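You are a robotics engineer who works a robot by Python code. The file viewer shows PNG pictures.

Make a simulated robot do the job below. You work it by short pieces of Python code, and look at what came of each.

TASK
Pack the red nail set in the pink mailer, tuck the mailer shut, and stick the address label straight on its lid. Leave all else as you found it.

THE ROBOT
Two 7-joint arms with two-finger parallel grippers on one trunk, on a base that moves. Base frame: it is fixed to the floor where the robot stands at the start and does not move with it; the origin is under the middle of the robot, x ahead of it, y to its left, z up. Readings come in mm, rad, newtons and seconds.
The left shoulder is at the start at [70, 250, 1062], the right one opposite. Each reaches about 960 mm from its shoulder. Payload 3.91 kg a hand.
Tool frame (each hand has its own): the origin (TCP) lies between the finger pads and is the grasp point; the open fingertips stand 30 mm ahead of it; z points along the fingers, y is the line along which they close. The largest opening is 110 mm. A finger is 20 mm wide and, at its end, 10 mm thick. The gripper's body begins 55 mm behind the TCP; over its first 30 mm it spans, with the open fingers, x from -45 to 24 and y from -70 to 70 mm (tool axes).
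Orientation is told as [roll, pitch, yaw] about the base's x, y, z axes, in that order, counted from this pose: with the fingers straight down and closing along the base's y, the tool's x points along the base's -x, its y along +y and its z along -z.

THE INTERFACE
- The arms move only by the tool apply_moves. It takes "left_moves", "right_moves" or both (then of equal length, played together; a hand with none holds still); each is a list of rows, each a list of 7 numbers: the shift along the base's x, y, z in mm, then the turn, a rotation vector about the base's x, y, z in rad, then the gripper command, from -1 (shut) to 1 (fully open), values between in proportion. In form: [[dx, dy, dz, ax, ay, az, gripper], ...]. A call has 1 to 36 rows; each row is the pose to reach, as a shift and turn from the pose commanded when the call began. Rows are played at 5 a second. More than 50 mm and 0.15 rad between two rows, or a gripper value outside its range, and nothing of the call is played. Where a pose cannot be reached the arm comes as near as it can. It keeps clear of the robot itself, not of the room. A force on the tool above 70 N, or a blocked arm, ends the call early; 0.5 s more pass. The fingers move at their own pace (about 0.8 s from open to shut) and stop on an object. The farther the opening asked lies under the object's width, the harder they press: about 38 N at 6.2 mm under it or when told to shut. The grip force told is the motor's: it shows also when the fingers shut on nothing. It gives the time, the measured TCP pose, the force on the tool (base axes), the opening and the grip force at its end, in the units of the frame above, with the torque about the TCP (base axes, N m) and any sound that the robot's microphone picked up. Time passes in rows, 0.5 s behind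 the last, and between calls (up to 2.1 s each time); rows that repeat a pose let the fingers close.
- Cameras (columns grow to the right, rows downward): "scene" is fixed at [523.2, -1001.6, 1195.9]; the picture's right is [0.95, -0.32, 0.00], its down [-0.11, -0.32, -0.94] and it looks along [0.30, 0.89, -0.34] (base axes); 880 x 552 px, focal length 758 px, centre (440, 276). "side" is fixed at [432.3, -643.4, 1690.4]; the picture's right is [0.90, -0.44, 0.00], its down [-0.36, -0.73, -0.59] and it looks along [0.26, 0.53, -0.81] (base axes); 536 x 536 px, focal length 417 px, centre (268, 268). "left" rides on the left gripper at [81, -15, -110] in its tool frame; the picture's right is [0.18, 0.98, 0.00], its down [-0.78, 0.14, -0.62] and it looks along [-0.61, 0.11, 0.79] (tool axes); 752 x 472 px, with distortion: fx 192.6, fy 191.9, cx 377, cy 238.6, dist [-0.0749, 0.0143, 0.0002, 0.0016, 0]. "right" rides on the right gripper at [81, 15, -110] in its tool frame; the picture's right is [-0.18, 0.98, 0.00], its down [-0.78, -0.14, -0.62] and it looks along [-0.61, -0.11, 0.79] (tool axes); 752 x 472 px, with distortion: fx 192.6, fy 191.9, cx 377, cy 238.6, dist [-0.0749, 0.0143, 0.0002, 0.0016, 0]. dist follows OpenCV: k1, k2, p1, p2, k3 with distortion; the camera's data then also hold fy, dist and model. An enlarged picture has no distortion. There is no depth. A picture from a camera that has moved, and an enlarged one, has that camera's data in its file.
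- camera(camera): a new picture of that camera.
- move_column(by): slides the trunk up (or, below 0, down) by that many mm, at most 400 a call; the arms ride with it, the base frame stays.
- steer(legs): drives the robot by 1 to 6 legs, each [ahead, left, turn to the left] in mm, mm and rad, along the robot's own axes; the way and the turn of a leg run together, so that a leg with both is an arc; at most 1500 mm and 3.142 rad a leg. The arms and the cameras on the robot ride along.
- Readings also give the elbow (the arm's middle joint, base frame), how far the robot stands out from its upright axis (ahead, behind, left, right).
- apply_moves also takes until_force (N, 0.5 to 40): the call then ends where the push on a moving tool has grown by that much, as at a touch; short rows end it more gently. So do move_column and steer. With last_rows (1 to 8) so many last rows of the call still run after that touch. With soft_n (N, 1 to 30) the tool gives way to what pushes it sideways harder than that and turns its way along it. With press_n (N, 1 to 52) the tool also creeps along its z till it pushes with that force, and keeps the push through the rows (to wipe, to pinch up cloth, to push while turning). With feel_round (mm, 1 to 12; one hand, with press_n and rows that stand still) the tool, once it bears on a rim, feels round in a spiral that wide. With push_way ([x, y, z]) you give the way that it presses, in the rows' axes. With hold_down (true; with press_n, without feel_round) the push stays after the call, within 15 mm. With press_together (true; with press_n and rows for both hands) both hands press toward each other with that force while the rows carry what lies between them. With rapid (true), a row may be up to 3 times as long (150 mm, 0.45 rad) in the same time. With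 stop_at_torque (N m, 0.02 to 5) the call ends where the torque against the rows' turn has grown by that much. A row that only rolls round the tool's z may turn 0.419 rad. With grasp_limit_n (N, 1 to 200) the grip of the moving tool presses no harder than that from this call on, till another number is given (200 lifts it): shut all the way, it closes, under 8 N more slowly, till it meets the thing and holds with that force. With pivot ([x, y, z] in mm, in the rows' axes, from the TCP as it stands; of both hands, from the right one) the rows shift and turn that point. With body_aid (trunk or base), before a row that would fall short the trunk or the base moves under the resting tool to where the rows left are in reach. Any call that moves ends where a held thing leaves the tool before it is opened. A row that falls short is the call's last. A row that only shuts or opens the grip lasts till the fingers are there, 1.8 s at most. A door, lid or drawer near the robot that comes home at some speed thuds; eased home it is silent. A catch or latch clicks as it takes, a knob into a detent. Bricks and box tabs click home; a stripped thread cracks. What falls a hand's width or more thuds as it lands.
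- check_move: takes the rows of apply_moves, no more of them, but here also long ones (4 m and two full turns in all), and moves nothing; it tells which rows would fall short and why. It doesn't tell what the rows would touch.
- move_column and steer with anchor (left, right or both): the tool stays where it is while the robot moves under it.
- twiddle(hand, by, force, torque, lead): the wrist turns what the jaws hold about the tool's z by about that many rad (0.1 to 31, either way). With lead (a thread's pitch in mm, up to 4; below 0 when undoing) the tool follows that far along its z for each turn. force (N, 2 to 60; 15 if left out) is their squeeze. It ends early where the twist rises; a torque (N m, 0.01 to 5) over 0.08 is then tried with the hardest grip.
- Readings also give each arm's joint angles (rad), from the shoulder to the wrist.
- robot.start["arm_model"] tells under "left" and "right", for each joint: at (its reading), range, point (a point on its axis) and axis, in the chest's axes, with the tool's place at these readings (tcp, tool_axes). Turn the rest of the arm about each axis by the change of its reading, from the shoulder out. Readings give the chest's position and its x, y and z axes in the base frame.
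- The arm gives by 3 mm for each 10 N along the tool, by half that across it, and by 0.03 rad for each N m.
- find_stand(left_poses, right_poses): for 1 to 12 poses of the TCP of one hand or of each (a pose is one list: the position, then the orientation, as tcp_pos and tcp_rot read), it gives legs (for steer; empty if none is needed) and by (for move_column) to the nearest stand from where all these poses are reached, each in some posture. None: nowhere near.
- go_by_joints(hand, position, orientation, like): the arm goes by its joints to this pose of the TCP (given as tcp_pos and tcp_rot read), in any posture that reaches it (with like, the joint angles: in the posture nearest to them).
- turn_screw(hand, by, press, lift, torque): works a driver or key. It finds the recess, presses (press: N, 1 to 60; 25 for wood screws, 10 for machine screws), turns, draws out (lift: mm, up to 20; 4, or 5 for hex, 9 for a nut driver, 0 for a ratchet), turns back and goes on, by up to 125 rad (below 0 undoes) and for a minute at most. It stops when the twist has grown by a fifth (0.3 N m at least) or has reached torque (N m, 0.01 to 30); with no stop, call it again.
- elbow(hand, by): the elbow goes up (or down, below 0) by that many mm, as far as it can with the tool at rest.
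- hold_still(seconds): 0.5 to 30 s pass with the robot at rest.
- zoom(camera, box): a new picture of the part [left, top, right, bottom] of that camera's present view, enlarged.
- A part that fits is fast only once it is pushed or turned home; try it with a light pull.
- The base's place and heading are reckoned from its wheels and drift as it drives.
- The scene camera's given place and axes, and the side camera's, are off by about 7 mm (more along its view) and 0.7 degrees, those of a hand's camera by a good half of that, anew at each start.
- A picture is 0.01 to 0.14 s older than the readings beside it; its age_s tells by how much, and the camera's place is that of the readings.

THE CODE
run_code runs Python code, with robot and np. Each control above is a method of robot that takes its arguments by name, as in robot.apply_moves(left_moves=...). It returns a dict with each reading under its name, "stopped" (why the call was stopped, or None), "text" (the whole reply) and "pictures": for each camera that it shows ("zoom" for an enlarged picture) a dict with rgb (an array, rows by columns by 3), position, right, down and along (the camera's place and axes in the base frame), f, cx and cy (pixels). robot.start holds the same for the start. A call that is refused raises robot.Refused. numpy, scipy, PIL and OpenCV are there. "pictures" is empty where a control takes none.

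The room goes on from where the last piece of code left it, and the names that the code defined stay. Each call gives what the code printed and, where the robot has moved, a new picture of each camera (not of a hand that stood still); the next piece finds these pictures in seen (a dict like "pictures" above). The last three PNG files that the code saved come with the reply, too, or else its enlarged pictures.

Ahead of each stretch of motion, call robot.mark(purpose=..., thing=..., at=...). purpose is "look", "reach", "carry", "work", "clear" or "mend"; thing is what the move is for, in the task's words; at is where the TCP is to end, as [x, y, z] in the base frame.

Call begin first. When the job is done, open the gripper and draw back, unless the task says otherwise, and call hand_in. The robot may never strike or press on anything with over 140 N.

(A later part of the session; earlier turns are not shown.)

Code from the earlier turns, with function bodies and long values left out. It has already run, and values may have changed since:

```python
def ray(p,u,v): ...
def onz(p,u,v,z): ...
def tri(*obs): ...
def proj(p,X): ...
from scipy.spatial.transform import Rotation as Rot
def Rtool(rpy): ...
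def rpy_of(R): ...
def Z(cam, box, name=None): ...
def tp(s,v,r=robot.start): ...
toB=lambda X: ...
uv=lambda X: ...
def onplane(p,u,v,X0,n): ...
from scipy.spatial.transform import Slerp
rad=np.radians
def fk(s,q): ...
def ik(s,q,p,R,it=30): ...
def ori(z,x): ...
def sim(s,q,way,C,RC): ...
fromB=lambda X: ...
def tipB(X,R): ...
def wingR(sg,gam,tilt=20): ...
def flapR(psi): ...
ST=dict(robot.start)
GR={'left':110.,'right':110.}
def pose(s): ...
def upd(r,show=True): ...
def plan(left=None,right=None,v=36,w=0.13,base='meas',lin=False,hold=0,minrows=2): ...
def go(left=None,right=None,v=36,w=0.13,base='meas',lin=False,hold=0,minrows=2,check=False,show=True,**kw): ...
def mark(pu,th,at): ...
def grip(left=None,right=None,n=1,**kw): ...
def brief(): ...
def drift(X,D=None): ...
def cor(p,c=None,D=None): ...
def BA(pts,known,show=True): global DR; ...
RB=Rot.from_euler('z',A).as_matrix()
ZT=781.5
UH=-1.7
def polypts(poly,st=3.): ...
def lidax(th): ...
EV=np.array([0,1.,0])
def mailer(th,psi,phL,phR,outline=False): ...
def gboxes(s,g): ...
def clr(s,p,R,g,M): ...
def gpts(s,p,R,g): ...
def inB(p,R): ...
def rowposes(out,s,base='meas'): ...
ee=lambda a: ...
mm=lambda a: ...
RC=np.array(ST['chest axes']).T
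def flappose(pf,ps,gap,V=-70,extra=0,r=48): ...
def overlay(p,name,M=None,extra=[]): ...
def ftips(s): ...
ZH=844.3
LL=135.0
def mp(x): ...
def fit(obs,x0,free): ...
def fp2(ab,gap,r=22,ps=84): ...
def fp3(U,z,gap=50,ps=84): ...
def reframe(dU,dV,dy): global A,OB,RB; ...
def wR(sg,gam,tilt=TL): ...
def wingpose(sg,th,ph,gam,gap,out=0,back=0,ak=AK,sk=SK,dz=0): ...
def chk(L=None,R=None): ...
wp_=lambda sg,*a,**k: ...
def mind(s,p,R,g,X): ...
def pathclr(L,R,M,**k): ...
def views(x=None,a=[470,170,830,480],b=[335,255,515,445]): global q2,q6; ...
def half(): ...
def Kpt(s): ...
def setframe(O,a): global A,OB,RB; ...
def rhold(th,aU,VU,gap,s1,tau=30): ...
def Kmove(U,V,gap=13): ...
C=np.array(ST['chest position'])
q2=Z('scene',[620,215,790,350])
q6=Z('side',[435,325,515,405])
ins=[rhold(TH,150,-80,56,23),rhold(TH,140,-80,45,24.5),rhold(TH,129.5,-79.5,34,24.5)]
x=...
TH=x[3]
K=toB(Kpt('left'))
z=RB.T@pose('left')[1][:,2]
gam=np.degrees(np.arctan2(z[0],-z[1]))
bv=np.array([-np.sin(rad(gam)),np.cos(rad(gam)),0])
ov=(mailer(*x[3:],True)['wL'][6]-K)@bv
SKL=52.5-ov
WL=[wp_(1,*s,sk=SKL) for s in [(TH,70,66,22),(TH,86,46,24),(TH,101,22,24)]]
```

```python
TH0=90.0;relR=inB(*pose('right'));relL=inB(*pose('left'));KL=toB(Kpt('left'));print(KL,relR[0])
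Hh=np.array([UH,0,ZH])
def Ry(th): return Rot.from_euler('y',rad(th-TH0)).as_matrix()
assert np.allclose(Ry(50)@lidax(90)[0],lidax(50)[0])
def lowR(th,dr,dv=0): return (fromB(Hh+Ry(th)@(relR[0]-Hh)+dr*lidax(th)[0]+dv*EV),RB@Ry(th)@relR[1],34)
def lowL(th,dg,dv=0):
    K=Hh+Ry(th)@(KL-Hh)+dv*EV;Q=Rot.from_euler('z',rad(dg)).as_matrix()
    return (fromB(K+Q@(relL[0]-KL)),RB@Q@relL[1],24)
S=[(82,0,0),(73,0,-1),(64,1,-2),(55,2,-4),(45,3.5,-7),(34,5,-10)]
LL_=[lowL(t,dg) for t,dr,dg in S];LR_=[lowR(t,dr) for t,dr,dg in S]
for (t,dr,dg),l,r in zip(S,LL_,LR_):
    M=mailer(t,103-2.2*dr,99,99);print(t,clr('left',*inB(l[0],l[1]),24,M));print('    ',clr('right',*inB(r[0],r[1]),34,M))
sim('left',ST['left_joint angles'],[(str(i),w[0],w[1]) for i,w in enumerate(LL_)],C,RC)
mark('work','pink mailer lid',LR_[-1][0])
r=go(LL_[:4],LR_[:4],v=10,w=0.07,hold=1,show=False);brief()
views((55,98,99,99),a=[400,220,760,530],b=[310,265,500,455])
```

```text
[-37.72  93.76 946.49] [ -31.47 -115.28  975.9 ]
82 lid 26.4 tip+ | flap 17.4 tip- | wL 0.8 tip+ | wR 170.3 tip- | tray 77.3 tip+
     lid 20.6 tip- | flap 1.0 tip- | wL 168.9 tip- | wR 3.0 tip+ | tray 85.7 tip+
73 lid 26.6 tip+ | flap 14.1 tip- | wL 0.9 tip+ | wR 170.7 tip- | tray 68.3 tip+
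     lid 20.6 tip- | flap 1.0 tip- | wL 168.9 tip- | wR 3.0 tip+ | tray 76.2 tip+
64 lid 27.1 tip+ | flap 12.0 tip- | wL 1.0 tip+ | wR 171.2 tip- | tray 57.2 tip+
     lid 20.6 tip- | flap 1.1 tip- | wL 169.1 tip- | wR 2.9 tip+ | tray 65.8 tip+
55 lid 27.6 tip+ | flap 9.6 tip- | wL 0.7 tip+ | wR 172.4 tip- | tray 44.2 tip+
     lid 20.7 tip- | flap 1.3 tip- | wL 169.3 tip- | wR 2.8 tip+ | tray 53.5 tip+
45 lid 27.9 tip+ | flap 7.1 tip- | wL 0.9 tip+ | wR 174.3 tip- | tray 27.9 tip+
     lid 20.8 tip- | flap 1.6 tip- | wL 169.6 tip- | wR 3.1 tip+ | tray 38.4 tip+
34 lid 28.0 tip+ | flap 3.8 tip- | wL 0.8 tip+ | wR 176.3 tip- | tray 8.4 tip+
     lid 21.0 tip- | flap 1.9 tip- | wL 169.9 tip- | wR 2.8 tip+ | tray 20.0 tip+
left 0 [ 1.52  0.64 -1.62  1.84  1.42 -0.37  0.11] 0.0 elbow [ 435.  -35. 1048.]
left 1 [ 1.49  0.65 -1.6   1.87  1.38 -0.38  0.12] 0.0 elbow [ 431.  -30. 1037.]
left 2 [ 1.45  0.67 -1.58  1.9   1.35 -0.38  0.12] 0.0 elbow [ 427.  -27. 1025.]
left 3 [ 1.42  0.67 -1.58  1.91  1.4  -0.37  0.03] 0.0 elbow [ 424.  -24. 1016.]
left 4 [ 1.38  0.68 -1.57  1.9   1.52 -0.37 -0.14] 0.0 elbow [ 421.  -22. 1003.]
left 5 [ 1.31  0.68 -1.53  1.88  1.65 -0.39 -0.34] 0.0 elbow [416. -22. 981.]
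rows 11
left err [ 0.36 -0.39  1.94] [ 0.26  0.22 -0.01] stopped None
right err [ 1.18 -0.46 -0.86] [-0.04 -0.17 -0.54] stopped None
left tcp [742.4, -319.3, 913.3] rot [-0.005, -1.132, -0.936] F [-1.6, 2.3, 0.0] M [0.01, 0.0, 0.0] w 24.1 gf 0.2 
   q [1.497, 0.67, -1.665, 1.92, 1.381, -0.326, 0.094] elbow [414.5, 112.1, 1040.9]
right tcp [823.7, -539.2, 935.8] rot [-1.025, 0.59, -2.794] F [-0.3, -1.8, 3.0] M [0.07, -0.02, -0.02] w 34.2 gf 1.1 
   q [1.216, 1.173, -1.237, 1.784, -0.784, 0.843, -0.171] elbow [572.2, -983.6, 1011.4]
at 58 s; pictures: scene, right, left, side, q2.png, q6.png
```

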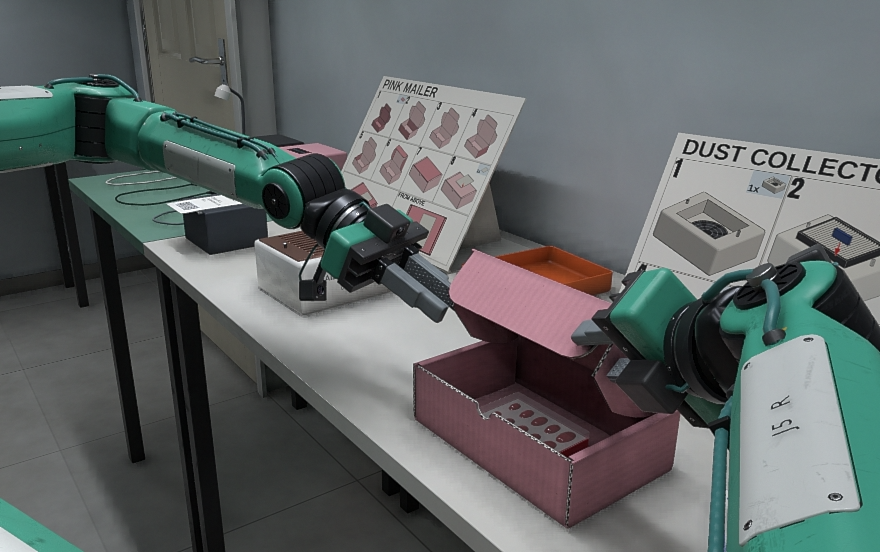

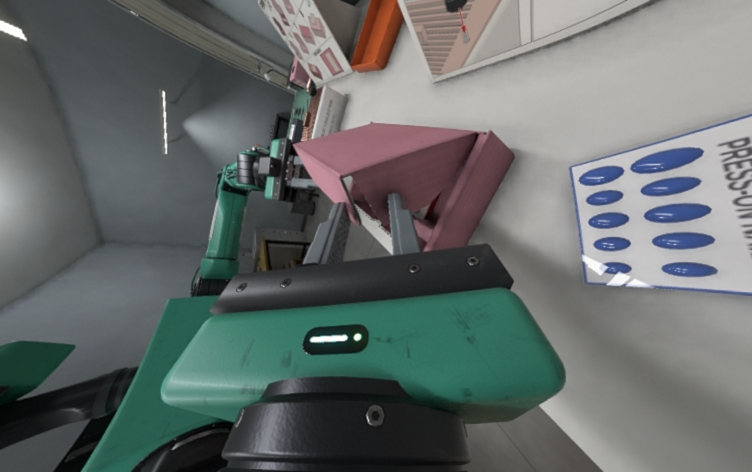

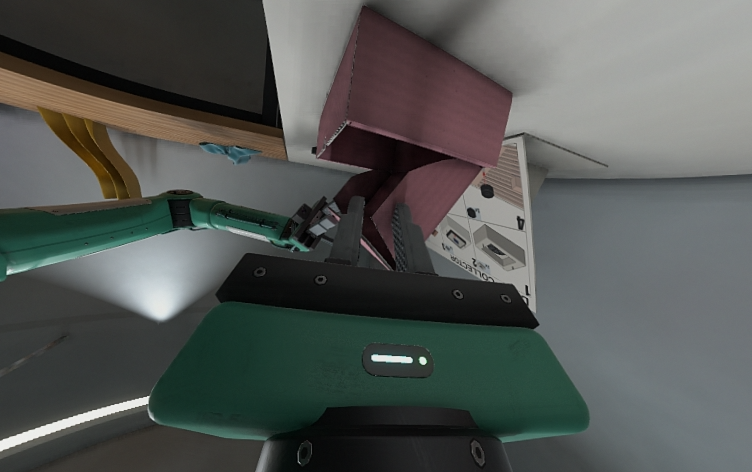

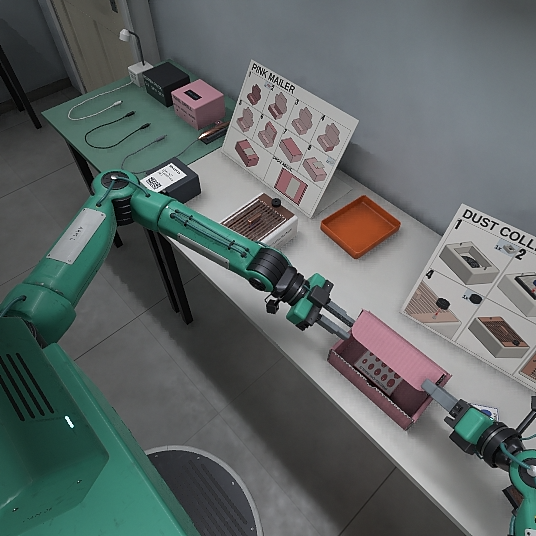

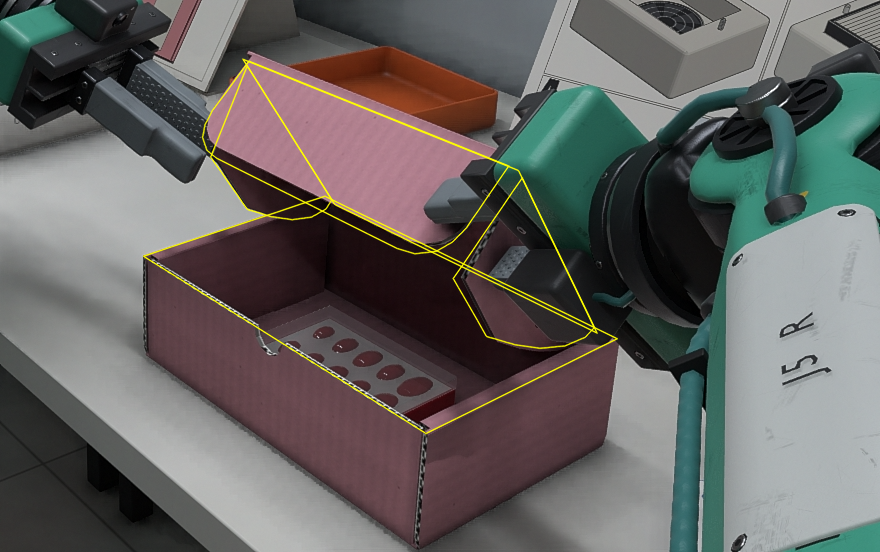

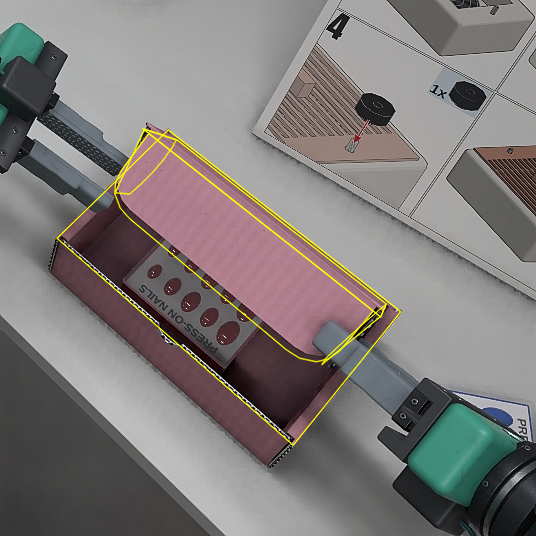

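```python
r=go([lowL(45,-7),lowL(33.5,-10)],[lowR(45,3),lowR(33.5,4)],v=10,w=0.07,hold=1,base='cmd',show=False);brief()
views((35,93,99,99),a=[400,260,720,530],b=[315,290,485,450])
q1=Z('right',[250,90,570,300],'q1.png')
```

```text
rows 8
left err [-0.16 -0.07  2.02] [ 0.07  0.1  -0.07] stopped None
right err [-0.35 -0.66 -0.91] [ 0.04 -0.02 -0.48] stopped None
left tcp [727.7, -321.5, 876.7] rot [-0.006, -1.136, -1.041] F [-0.9, 1.6, 0.6] M [-0.02, -0.03, 0.01] w 24.1 gf 0.0 
   q [1.417, 0.675, -1.663, 1.89, 1.7, -0.309, -0.333] elbow [408.7, 112.2, 1013.1]
right tcp [795.1, -548.3, 893.4] rot [-1.003, 0.963, -2.777] F [-0.1, -1.8, 1.2] M [0.06, -0.03, 0.02] w 34.3 gf 0.7 
   q [0.942, 1.258, -1.124, 1.922, -0.681, 0.569, -0.696] elbow [532.3, -1012.4, 989.5]
at 60 s; pictures: scene, right, left, side, q2.png, q6.png, q1.png
```

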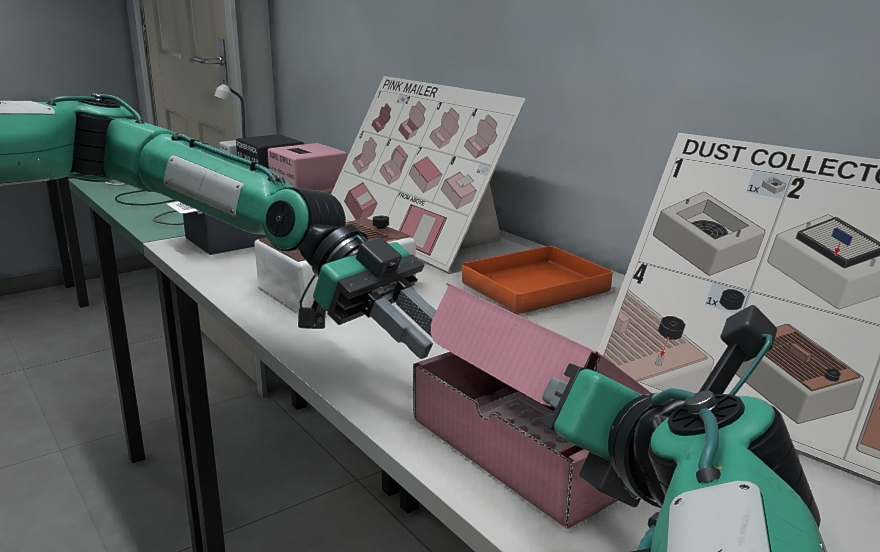

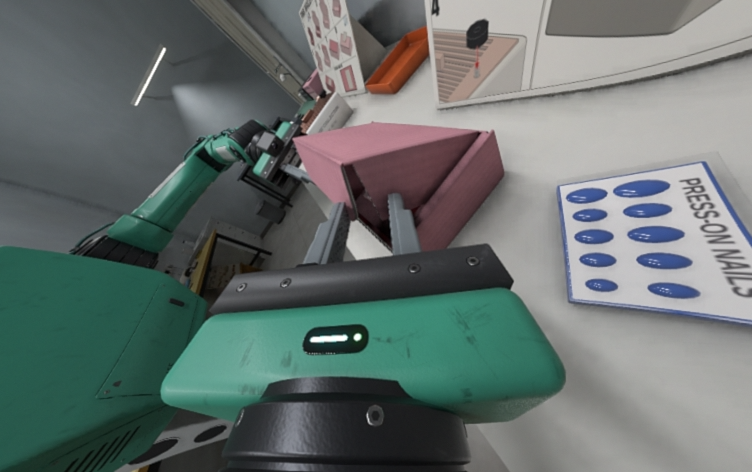

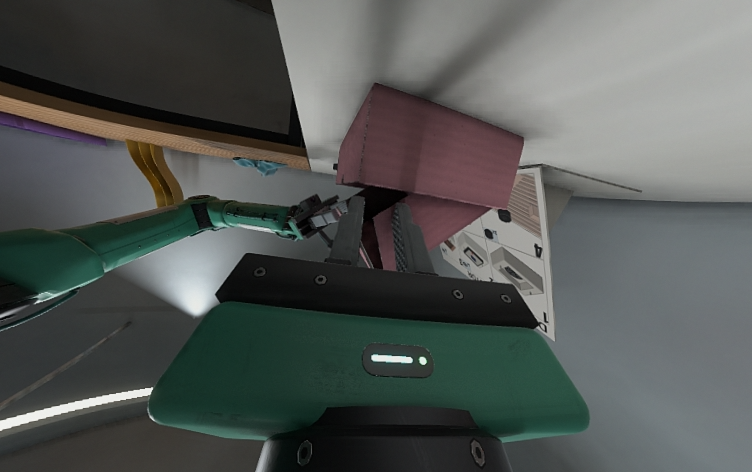

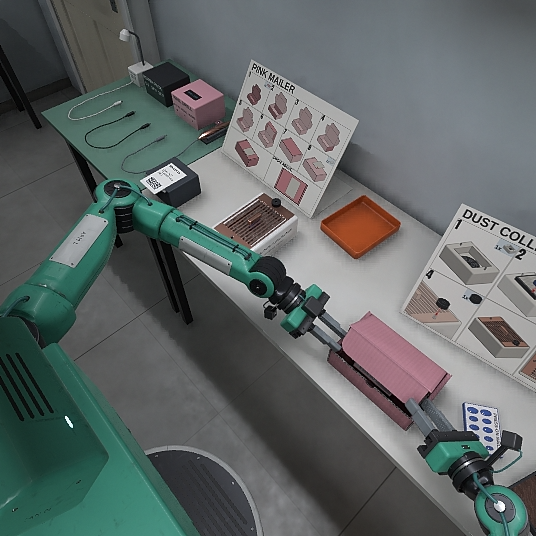

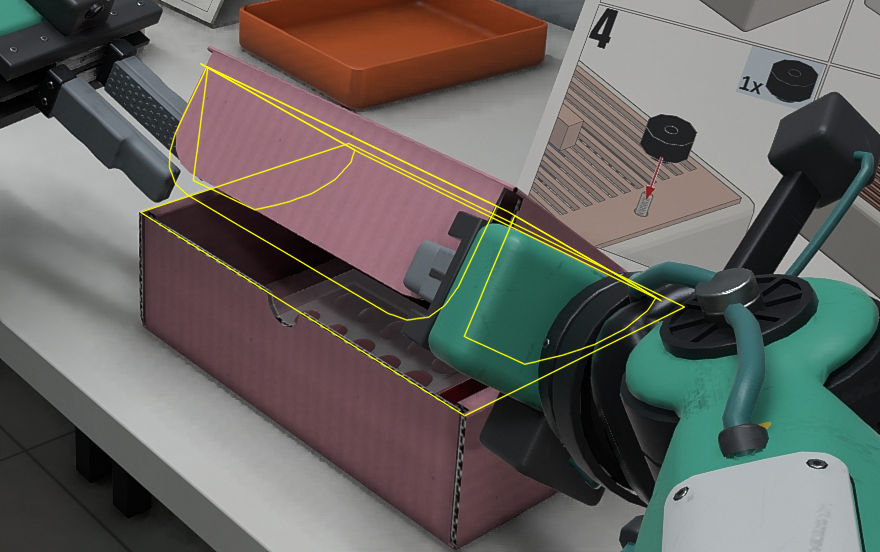

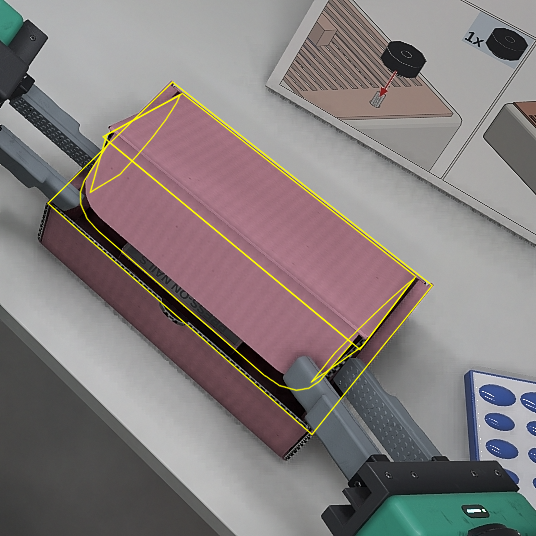

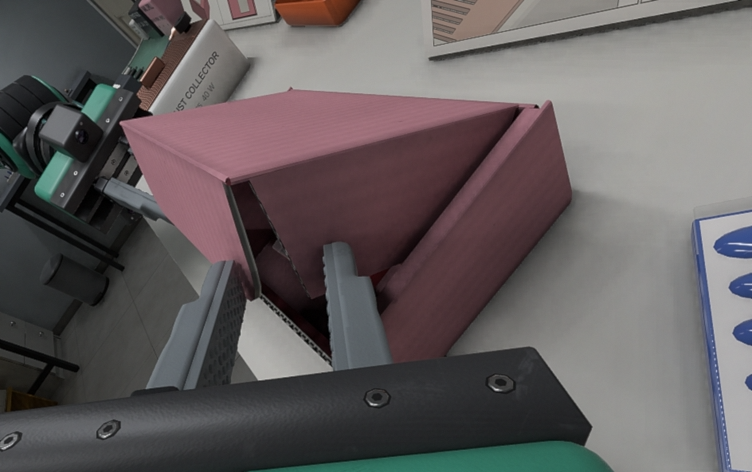

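```python
x=fit([(q2,'FLtop',141,211),(q2,'lidL',209,49),(q2,'lidR',515,189),(q2,'FRtop',464,415),(q6,'lidL',109,127),(q6,'lidR',363,338),(q6,'BRtop',432,285),(q6,'BLtop',173,82),(q2,('fL','fR'),300,236),(q6,('fL','fR'),200,313),(q1,'lidR',229,181)],[0,0,0,38,93,99,99],[0,1,2,3,4])
upd(robot.hold_still(seconds=1.0),False)
for s in('left','right'): print(s,'F',RB.T@ST[s+'_contact_force'],RB.T@ST[s+'_moment'],clr(s,*inB(*pose(s)),ST[s+'_grip_width'],mailer(*x[3:])))
a,w=lidax(x[3]);K=toB(Kpt('left'))-Hh;print('KL',K@a,K@w,K)
for v in([10,-17,30],[-10,-17,30],[10,17,30],[-10,27,30]):
    K=toB(tp('right',v,ST))-Hh;print(v,K@a,K@w,K)
q4=Z('left',[330,150,530,280],'q4.png')
q1=Z('right',[380,115,510,245],'q1.png')
q2=Z('scene',[410,300,540,410],'q2.png')
```

```text
fit [ 0.48  0.11 -0.29 38.33 87.2  99.   99.  ] res [-0.21 -0.3  -0.14 -0.27  0.15  1.54 -0.3  -0.17  0.01 -0.8   2.09  0.74 -0.05 -0.1  -0.22 -1.11  1.5   0.2  -1.58 -1.08]
left F [-0.48  2.05 -0.2 ] [-0.01  0.01  0.  ] lid 34.4 fin+ | flap 14.3 tip- | wL 1.3 tip+ | wR 176.3 tip- | tray 9.8 tip+
right F [-0.15 -2.69  1.1 ] [-0.01 -0.04 -0.06] lid 30.4 tip+ | flap -3.6 tip- | wL 168.7 tip- | wR 4.9 tip+ | tray 17.8 tip+
KL 100.4322948522629 42.92631616292158 [-105.41   93.71   28.62]
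[10, -17, 30] 132.60389182227703 32.86971836530642 [-124.4   -80.87   56.46]
[-10, -17, 30] 131.43012964469395 52.827948229770136 [-135.86  -81.41   40.08]
[10, 17, 30] 103.33294450485506 30.684205483466407 [-100.09  -98.03   40.02]
[-10, 27, 30] 93.55008017508905 49.999637441506664 [-104.39 -103.62   18.8 ]
at 61 s; pictures: scene, side, q4.png, q1.png, q2.png
```

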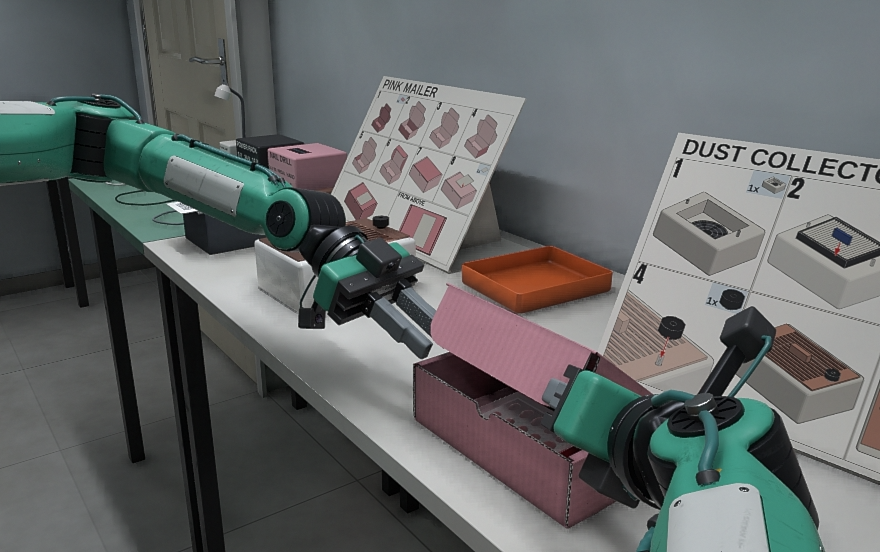

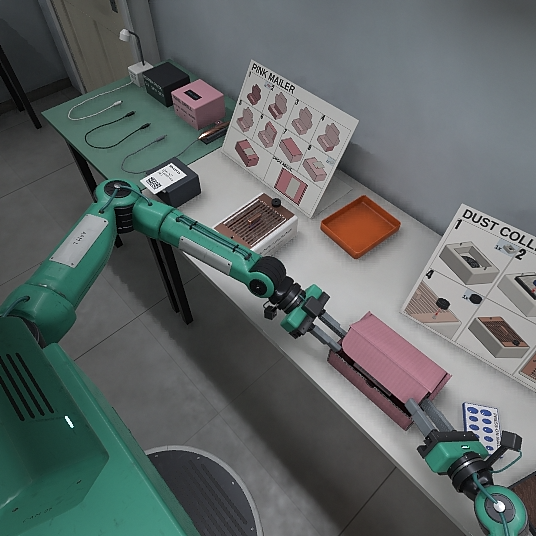

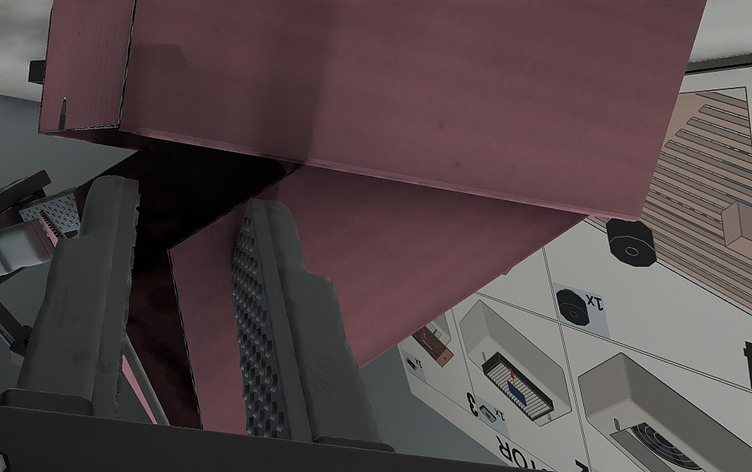

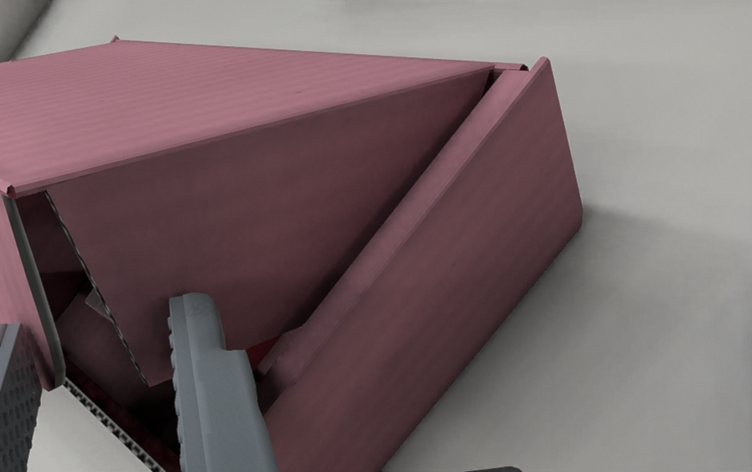

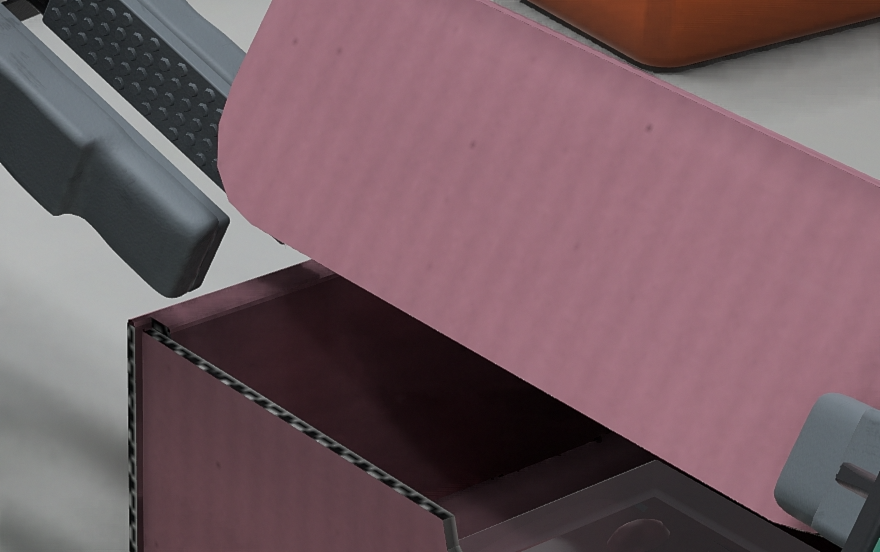

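```python
reframe(0.3,0,-0.2)
def corner(th,psi,rF=30,aR=92,V=32,dF=0,dR=0,gam=15,tilt=42,dz=0):
    a,w=lidax(th);ab=90-th+psi
    F=Hh+LL*a+rF*ee(ab)+(1.5+dF)*mm(ab);Rr=Hh+aR*a-(1.5+dR)*w
    return twopt(F,Rr,V,gam,tilt,dz)
def twopt(F,Rr,V=32,gam=15,tilt=42,dz=0):
    d=np.array(Rr)-np.array(F);inc=np.arctan2(d[2],d[0]);R=Rot.from_euler('y',-inc).as_matrix()@wingR(1,gam,tilt)
    gap=np.hypot(d[0],d[2])/np.cos(rad(gam));mid=(np.array(F)+Rr)/2+[0,V,dz]
    return (*tipB(mid-9.3*R[:,0]+0.7*R[:,2],R),gap-1.0)
pl0,Rl0=pose('left');pr0,Rr0=pose('right')
c0=corner(36,75,dF=1.5);cup=corner(36,75,dF=1.5,dz=26);sl=Slerp([0,1],Rot.from_matrix([Rl0,c0[1]]))
print(toB(pl0),toB(c0[0]),c0[2])
wayL=[(pl0+RB@[-2,13,2],Rl0,24),(fromB([-124,152,905]),sl(.2).as_matrix(),36),(fromB([-112,128,948]),sl(.65).as_matrix(),c0[2]),(cup[0]+RB@[0,25,3],sl(.95).as_matrix(),c0[2]),cup]
ro=(pr0+Rr0[:,1]*7.5,Rr0,49)
wayR=[ro]*5
pathclr(wayL,wayR,{k:v for k,v in mailer(38,88,90,90).items() if k!='flap' or 1},v=20)
pathclr(wayL,None,mailer(45,80,90,90),v=20)
Rdown=ori([0,0,-1],[1,0,0]);back=(*tipB([11.5,-3,818],Rdown),110);sr=Slerp([0,1],Rot.from_matrix([Rr0,back[1]]))
wayR2=[(ro[0]+RB@[-9,-8,9],Rr0,49),(fromB([-125,-165,915]),sr(.1).as_matrix(),60),(fromB([-30,-135,925]),sr(.6).as_matrix(),95),(fromB([24,-25,885]),sr(.95).as_matrix(),110),(back[0]+RB@[7,0,3],back[1],110)]
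TK=[corner(35,92),corner(32,112),corner(25,112),corner(18.5,111)]
endp=[twopt(Hh+[-148,0,5],Hh+[-88,0,27]),twopt(Hh+[-153,0,-18],Hh+[-92,0,1.5])]
for w,(th,ps) in zip([c0]+TK+endp,[(36,75),(35,92),(32,112),(25,112),(18.5,111),(16,103),(0,90)]):
    M=mailer(th,ps,90,90);print(th,toB(w[0]).round(),round(w[2],1),clr('left',*inB(w[0],w[1]),w[2],dict(M,R=gpts('right',*inB(back[0],back[1]),110))),(gpts('left',*inB(w[0],w[1]),w[2])[:,2].min()-ZT).round())
print(clr('right',*inB(back[0],back[1]),110,mailer(36,75,90,90)))
chk(wayL+[c0]*7+TK+endp,wayR+[ro]+wayR2+[back]*7)
sim('left',ST['left_joint angles'],[(str(i),w[0],w[1]) for i,w in enumerate(wayL[1:]+TK[1::2]+endp)],C,RC)
sim('right',ST['right_joint angles'],[(str(i),w[0],w[1]) for i,w in enumerate(wayR2)],C,RC)
```

```text
[-125.69  120.27  877.  ] [-106.43   47.02  930.16] 62.49726124956297
left [ 2. 16. 26. 24. 23. 22. 17. 20. 21. 19. 18.]
left_lowz [ 36.  45.  68.  93. 119. 138. 142. 145. 145. 144. 142.]
right [-4. -3. -3. -3. -3. -3. -3. -3. -3. -3. -3.]
right_lowz [74. 74. 74. 74. 74. 74. 74. 74. 74. 74. 74.]
hands [171. 183. 192. 188. 179. 168. 153. 135. 117. 102.  95.]
left [ 3. 16. 27. 23. 17. 13.  4.  7.  7.  6.  5.]
left_lowz [ 36.  45.  68.  93. 119. 138. 142. 145. 145. 144. 142.]
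36 [-106.   47.  930.] 62.5 lid 1.6 tip+ | flap 2.1 tip- | wL 31.1 rail | wR 111.3 tip- | tray 60.9 tip- | R 29.2 tip+ 116.0
35 [-108.   47.  924.] 54.6 lid 1.0 tip+ | flap 0.7 tip- | wL 27.2 rail | wR 110.4 tip- | tray 51.1 tip- | R 31.3 tip+ 115.0
32 [-109.   47.  916.] 45.2 lid 0.6 tip+ | flap 1.1 tip- | wL 24.0 rail | wR 109.8 tip- | tray 39.1 tip- | R 35.8 tip+ 102.0
25 [-117.   47.  902.] 45.2 lid 0.6 tip+ | flap 1.1 tip- | wL 24.0 rail | wR 109.8 tip- | tray 22.7 tip- | R 42.9 tip+ 83.0
18.5 [-123.   47.  889.] 45.7 lid 0.6 tip+ | flap 1.1 tip- | wL 24.2 rail | wR 109.8 tip- | tray 7.5 tip- | R 50.1 tip+ 63.0
16 [-133.   47.  884.] 65.2 lid 1.4 tip+ | flap 15.7 tip- | wL 27.6 rail | wR 111.6 tip- | tray 9.5 tip- | R 52.0 tip+ 61.0
0 [-136.   47.  860.] 65.3 lid 1.4 tip+ | flap 17.3 tip- | wL 35.0 fin+ | wR 111.3 tip- | tray 14.2 tip- | R 67.4 tip+ 40.0
lid 3.2 fin- | flap 76.4 dark | wL 31.5 fin- | wR 25.7 fin+ | tray 1.5 tip-
every row is in reach
left 0 [ 1.44  0.75 -1.59  1.91  1.78 -0.46 -0.36] 0.0 elbow [ 408.    1. 1024.]
left 1 [ 1.57  0.64 -1.58  1.84  1.79 -0.66 -0.17] 0.0 elbow [ 435.  -32. 1065.]
left 2 [ 1.62  0.48 -1.58  1.73  1.76 -0.76 -0.04] 0.0 elbow [ 465.  -92. 1083.]
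left 3 [ 1.61  0.41 -1.56  1.69  1.73 -0.78  0.  ] 0.0 elbow [ 475. -116. 1079.]
left 4 [ 1.57  0.44 -1.65  1.82  1.23 -0.64  0.19] 0.0 elbow [ 472. -106. 1063.]
left 5 [ 1.44  0.45 -1.62  1.92  0.76 -0.68  0.36] 0.0 elbow [ 466. -100. 1015.]
left 6 [ 1.43  0.45 -1.61  1.93  0.81 -0.7   0.35] 0.0 elbow [ 465. -100. 1011.]
left 7 [ 1.38  0.45 -1.6   1.92  0.81 -0.69  0.33] 0.0 elbow [ 463. -100.  993.]
right 0 [ 0.94  1.27 -1.11  1.91 -0.66  0.6  -0.7 ] 0.0 elbow [  188. -1128.   991.]
right 1 [ 1.06  1.31 -1.16  1.87 -0.8   0.69 -0.48] 0.0 elbow [  183. -1133.  1012.]
right 2 [ 1.5   0.94 -1.4   1.62 -1.45  1.2   0.41] 0.0 elbow [  328. -1065.  1049.]
right 3 [ 1.6   0.47 -1.59  1.23 -1.54  1.51  0.71] 0.0 elbow [ 447. -919. 1073.]
right 4 [ 1.58  0.4  -1.65  1.2  -1.54  1.5   0.77] 0.0 elbow [ 457. -895. 1065.]
at 61 s; pictures: scene, side
```

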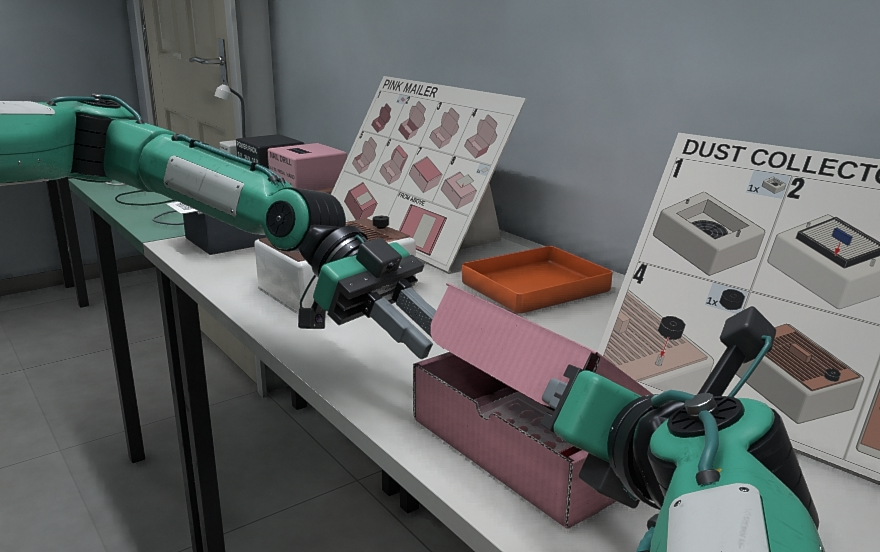

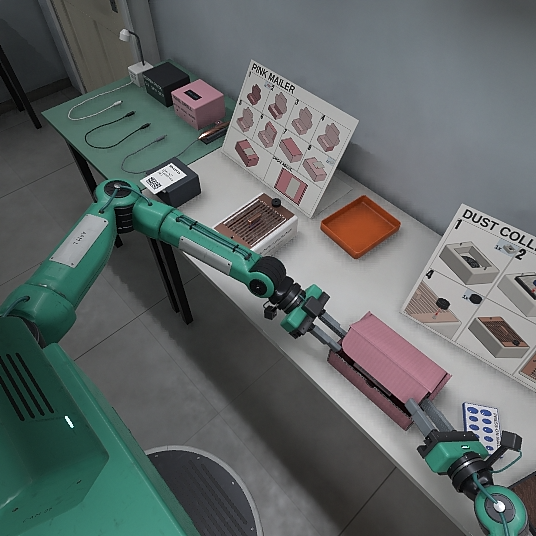

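```python
dl=wayL[0][0]-pl0;dr=Rr0[:,1]*7.0
fl=[.2,.45,.7,.9,1];fr=[.25,.5,.75,1,1];gp=[34,37.3,40.5,43.8,47]
mark('clear','pink mailer side flaps',wayL[0][0])
r=upd(robot.apply_moves(left_moves=[list(dl*f)+[0,0,0,24/55-1] for f in fl],right_moves=[list(dr*f)+[0,0,0,g/55-1] for f,g in zip(fr,gp)]),False)
GR['right']=47;CMD={s:pose(s) for s in('left','right')};print(r['stopped']);brief()
views((38.3,88,90,90),a=[400,260,720,530],b=[315,290,485,450])
q1=Z('right',[250,90,570,300],'q1.png')
```

```text
None
left tcp [722.0, -310.1, 878.0] rot [-0.004, -1.137, -1.043] F [-1.0, 0.3, -0.2] M [0.02, -0.03, -0.02] w 24.0 gf 0.0 
   q [1.403, 0.71, -1.642, 1.909, 1.73, -0.326, -0.374] elbow [396.9, 119.0, 1011.9]
right tcp [800.7, -550.6, 889.8] rot [-1.013, 0.961, -2.782] F [0.0, 0.0, -0.2] M [0.01, -0.02, -0.01] w 47.5 gf 0.1 
   q [0.934, 1.248, -1.115, 1.897, -0.667, 0.585, -0.714] elbow [534.9, -1007.3, 989.2]
at 62 s; pictures: scene, right, left, side, q2.png, q6.png, q1.png
```

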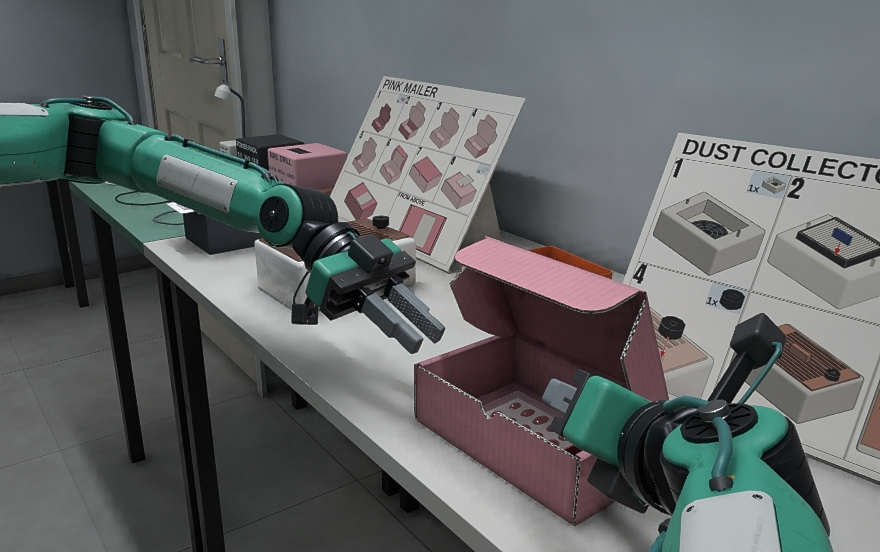

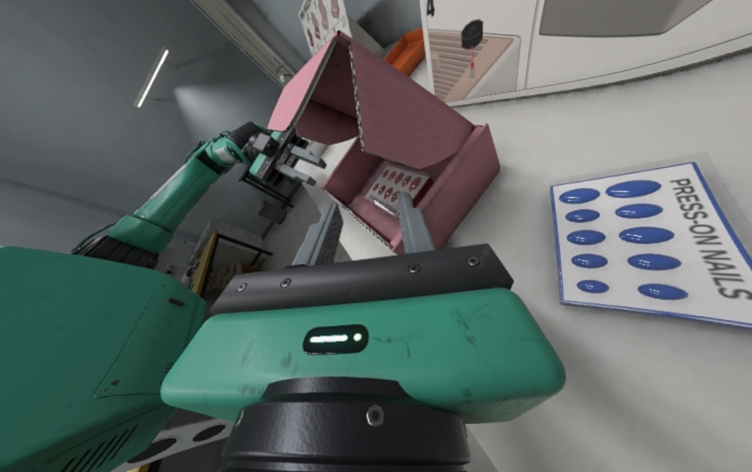

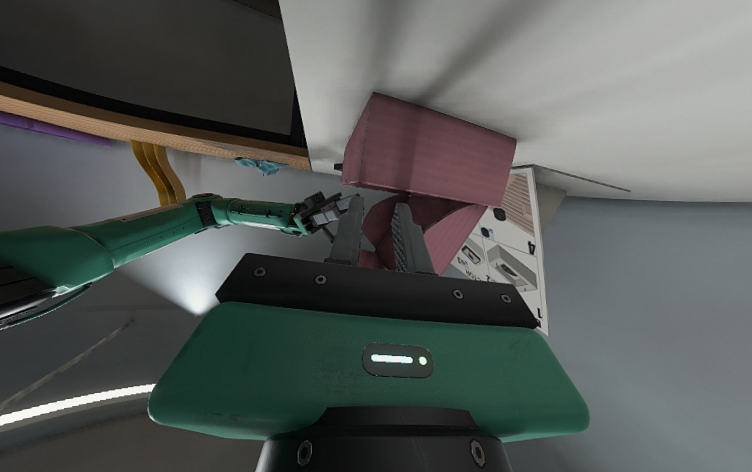

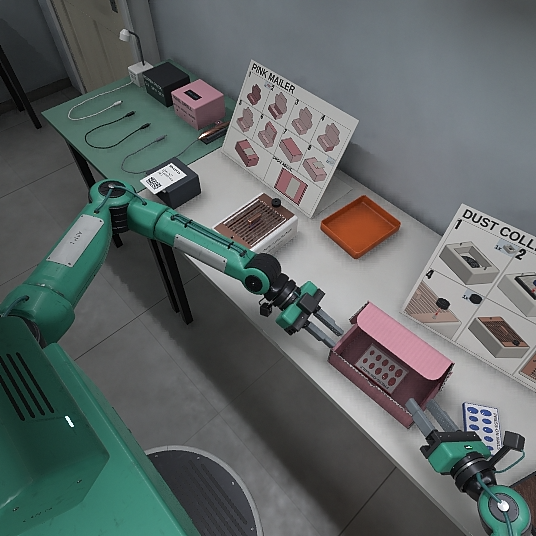

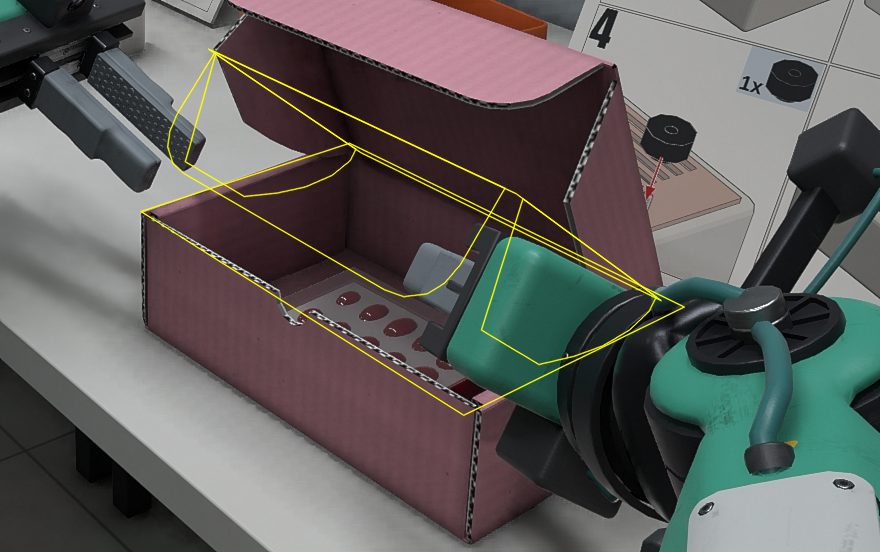

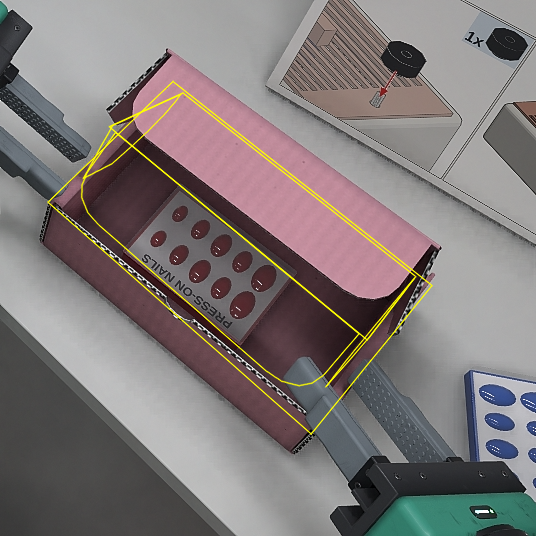

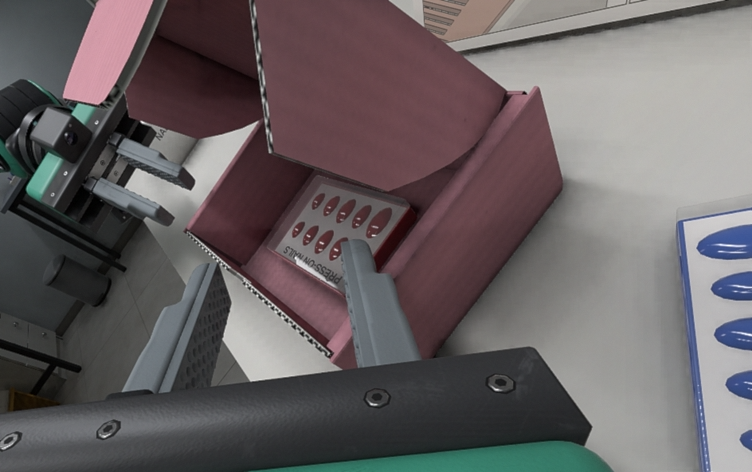

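```python
q2=Z('scene',[400,220,720,530],'q2.png');q6=Z('side',[315,290,485,450],'q6.png');q1=Z('right',[250,15,530,260],'q1.png')
```

```text
at 62 s; pictures: q2.png, q6.png, q1.png
```

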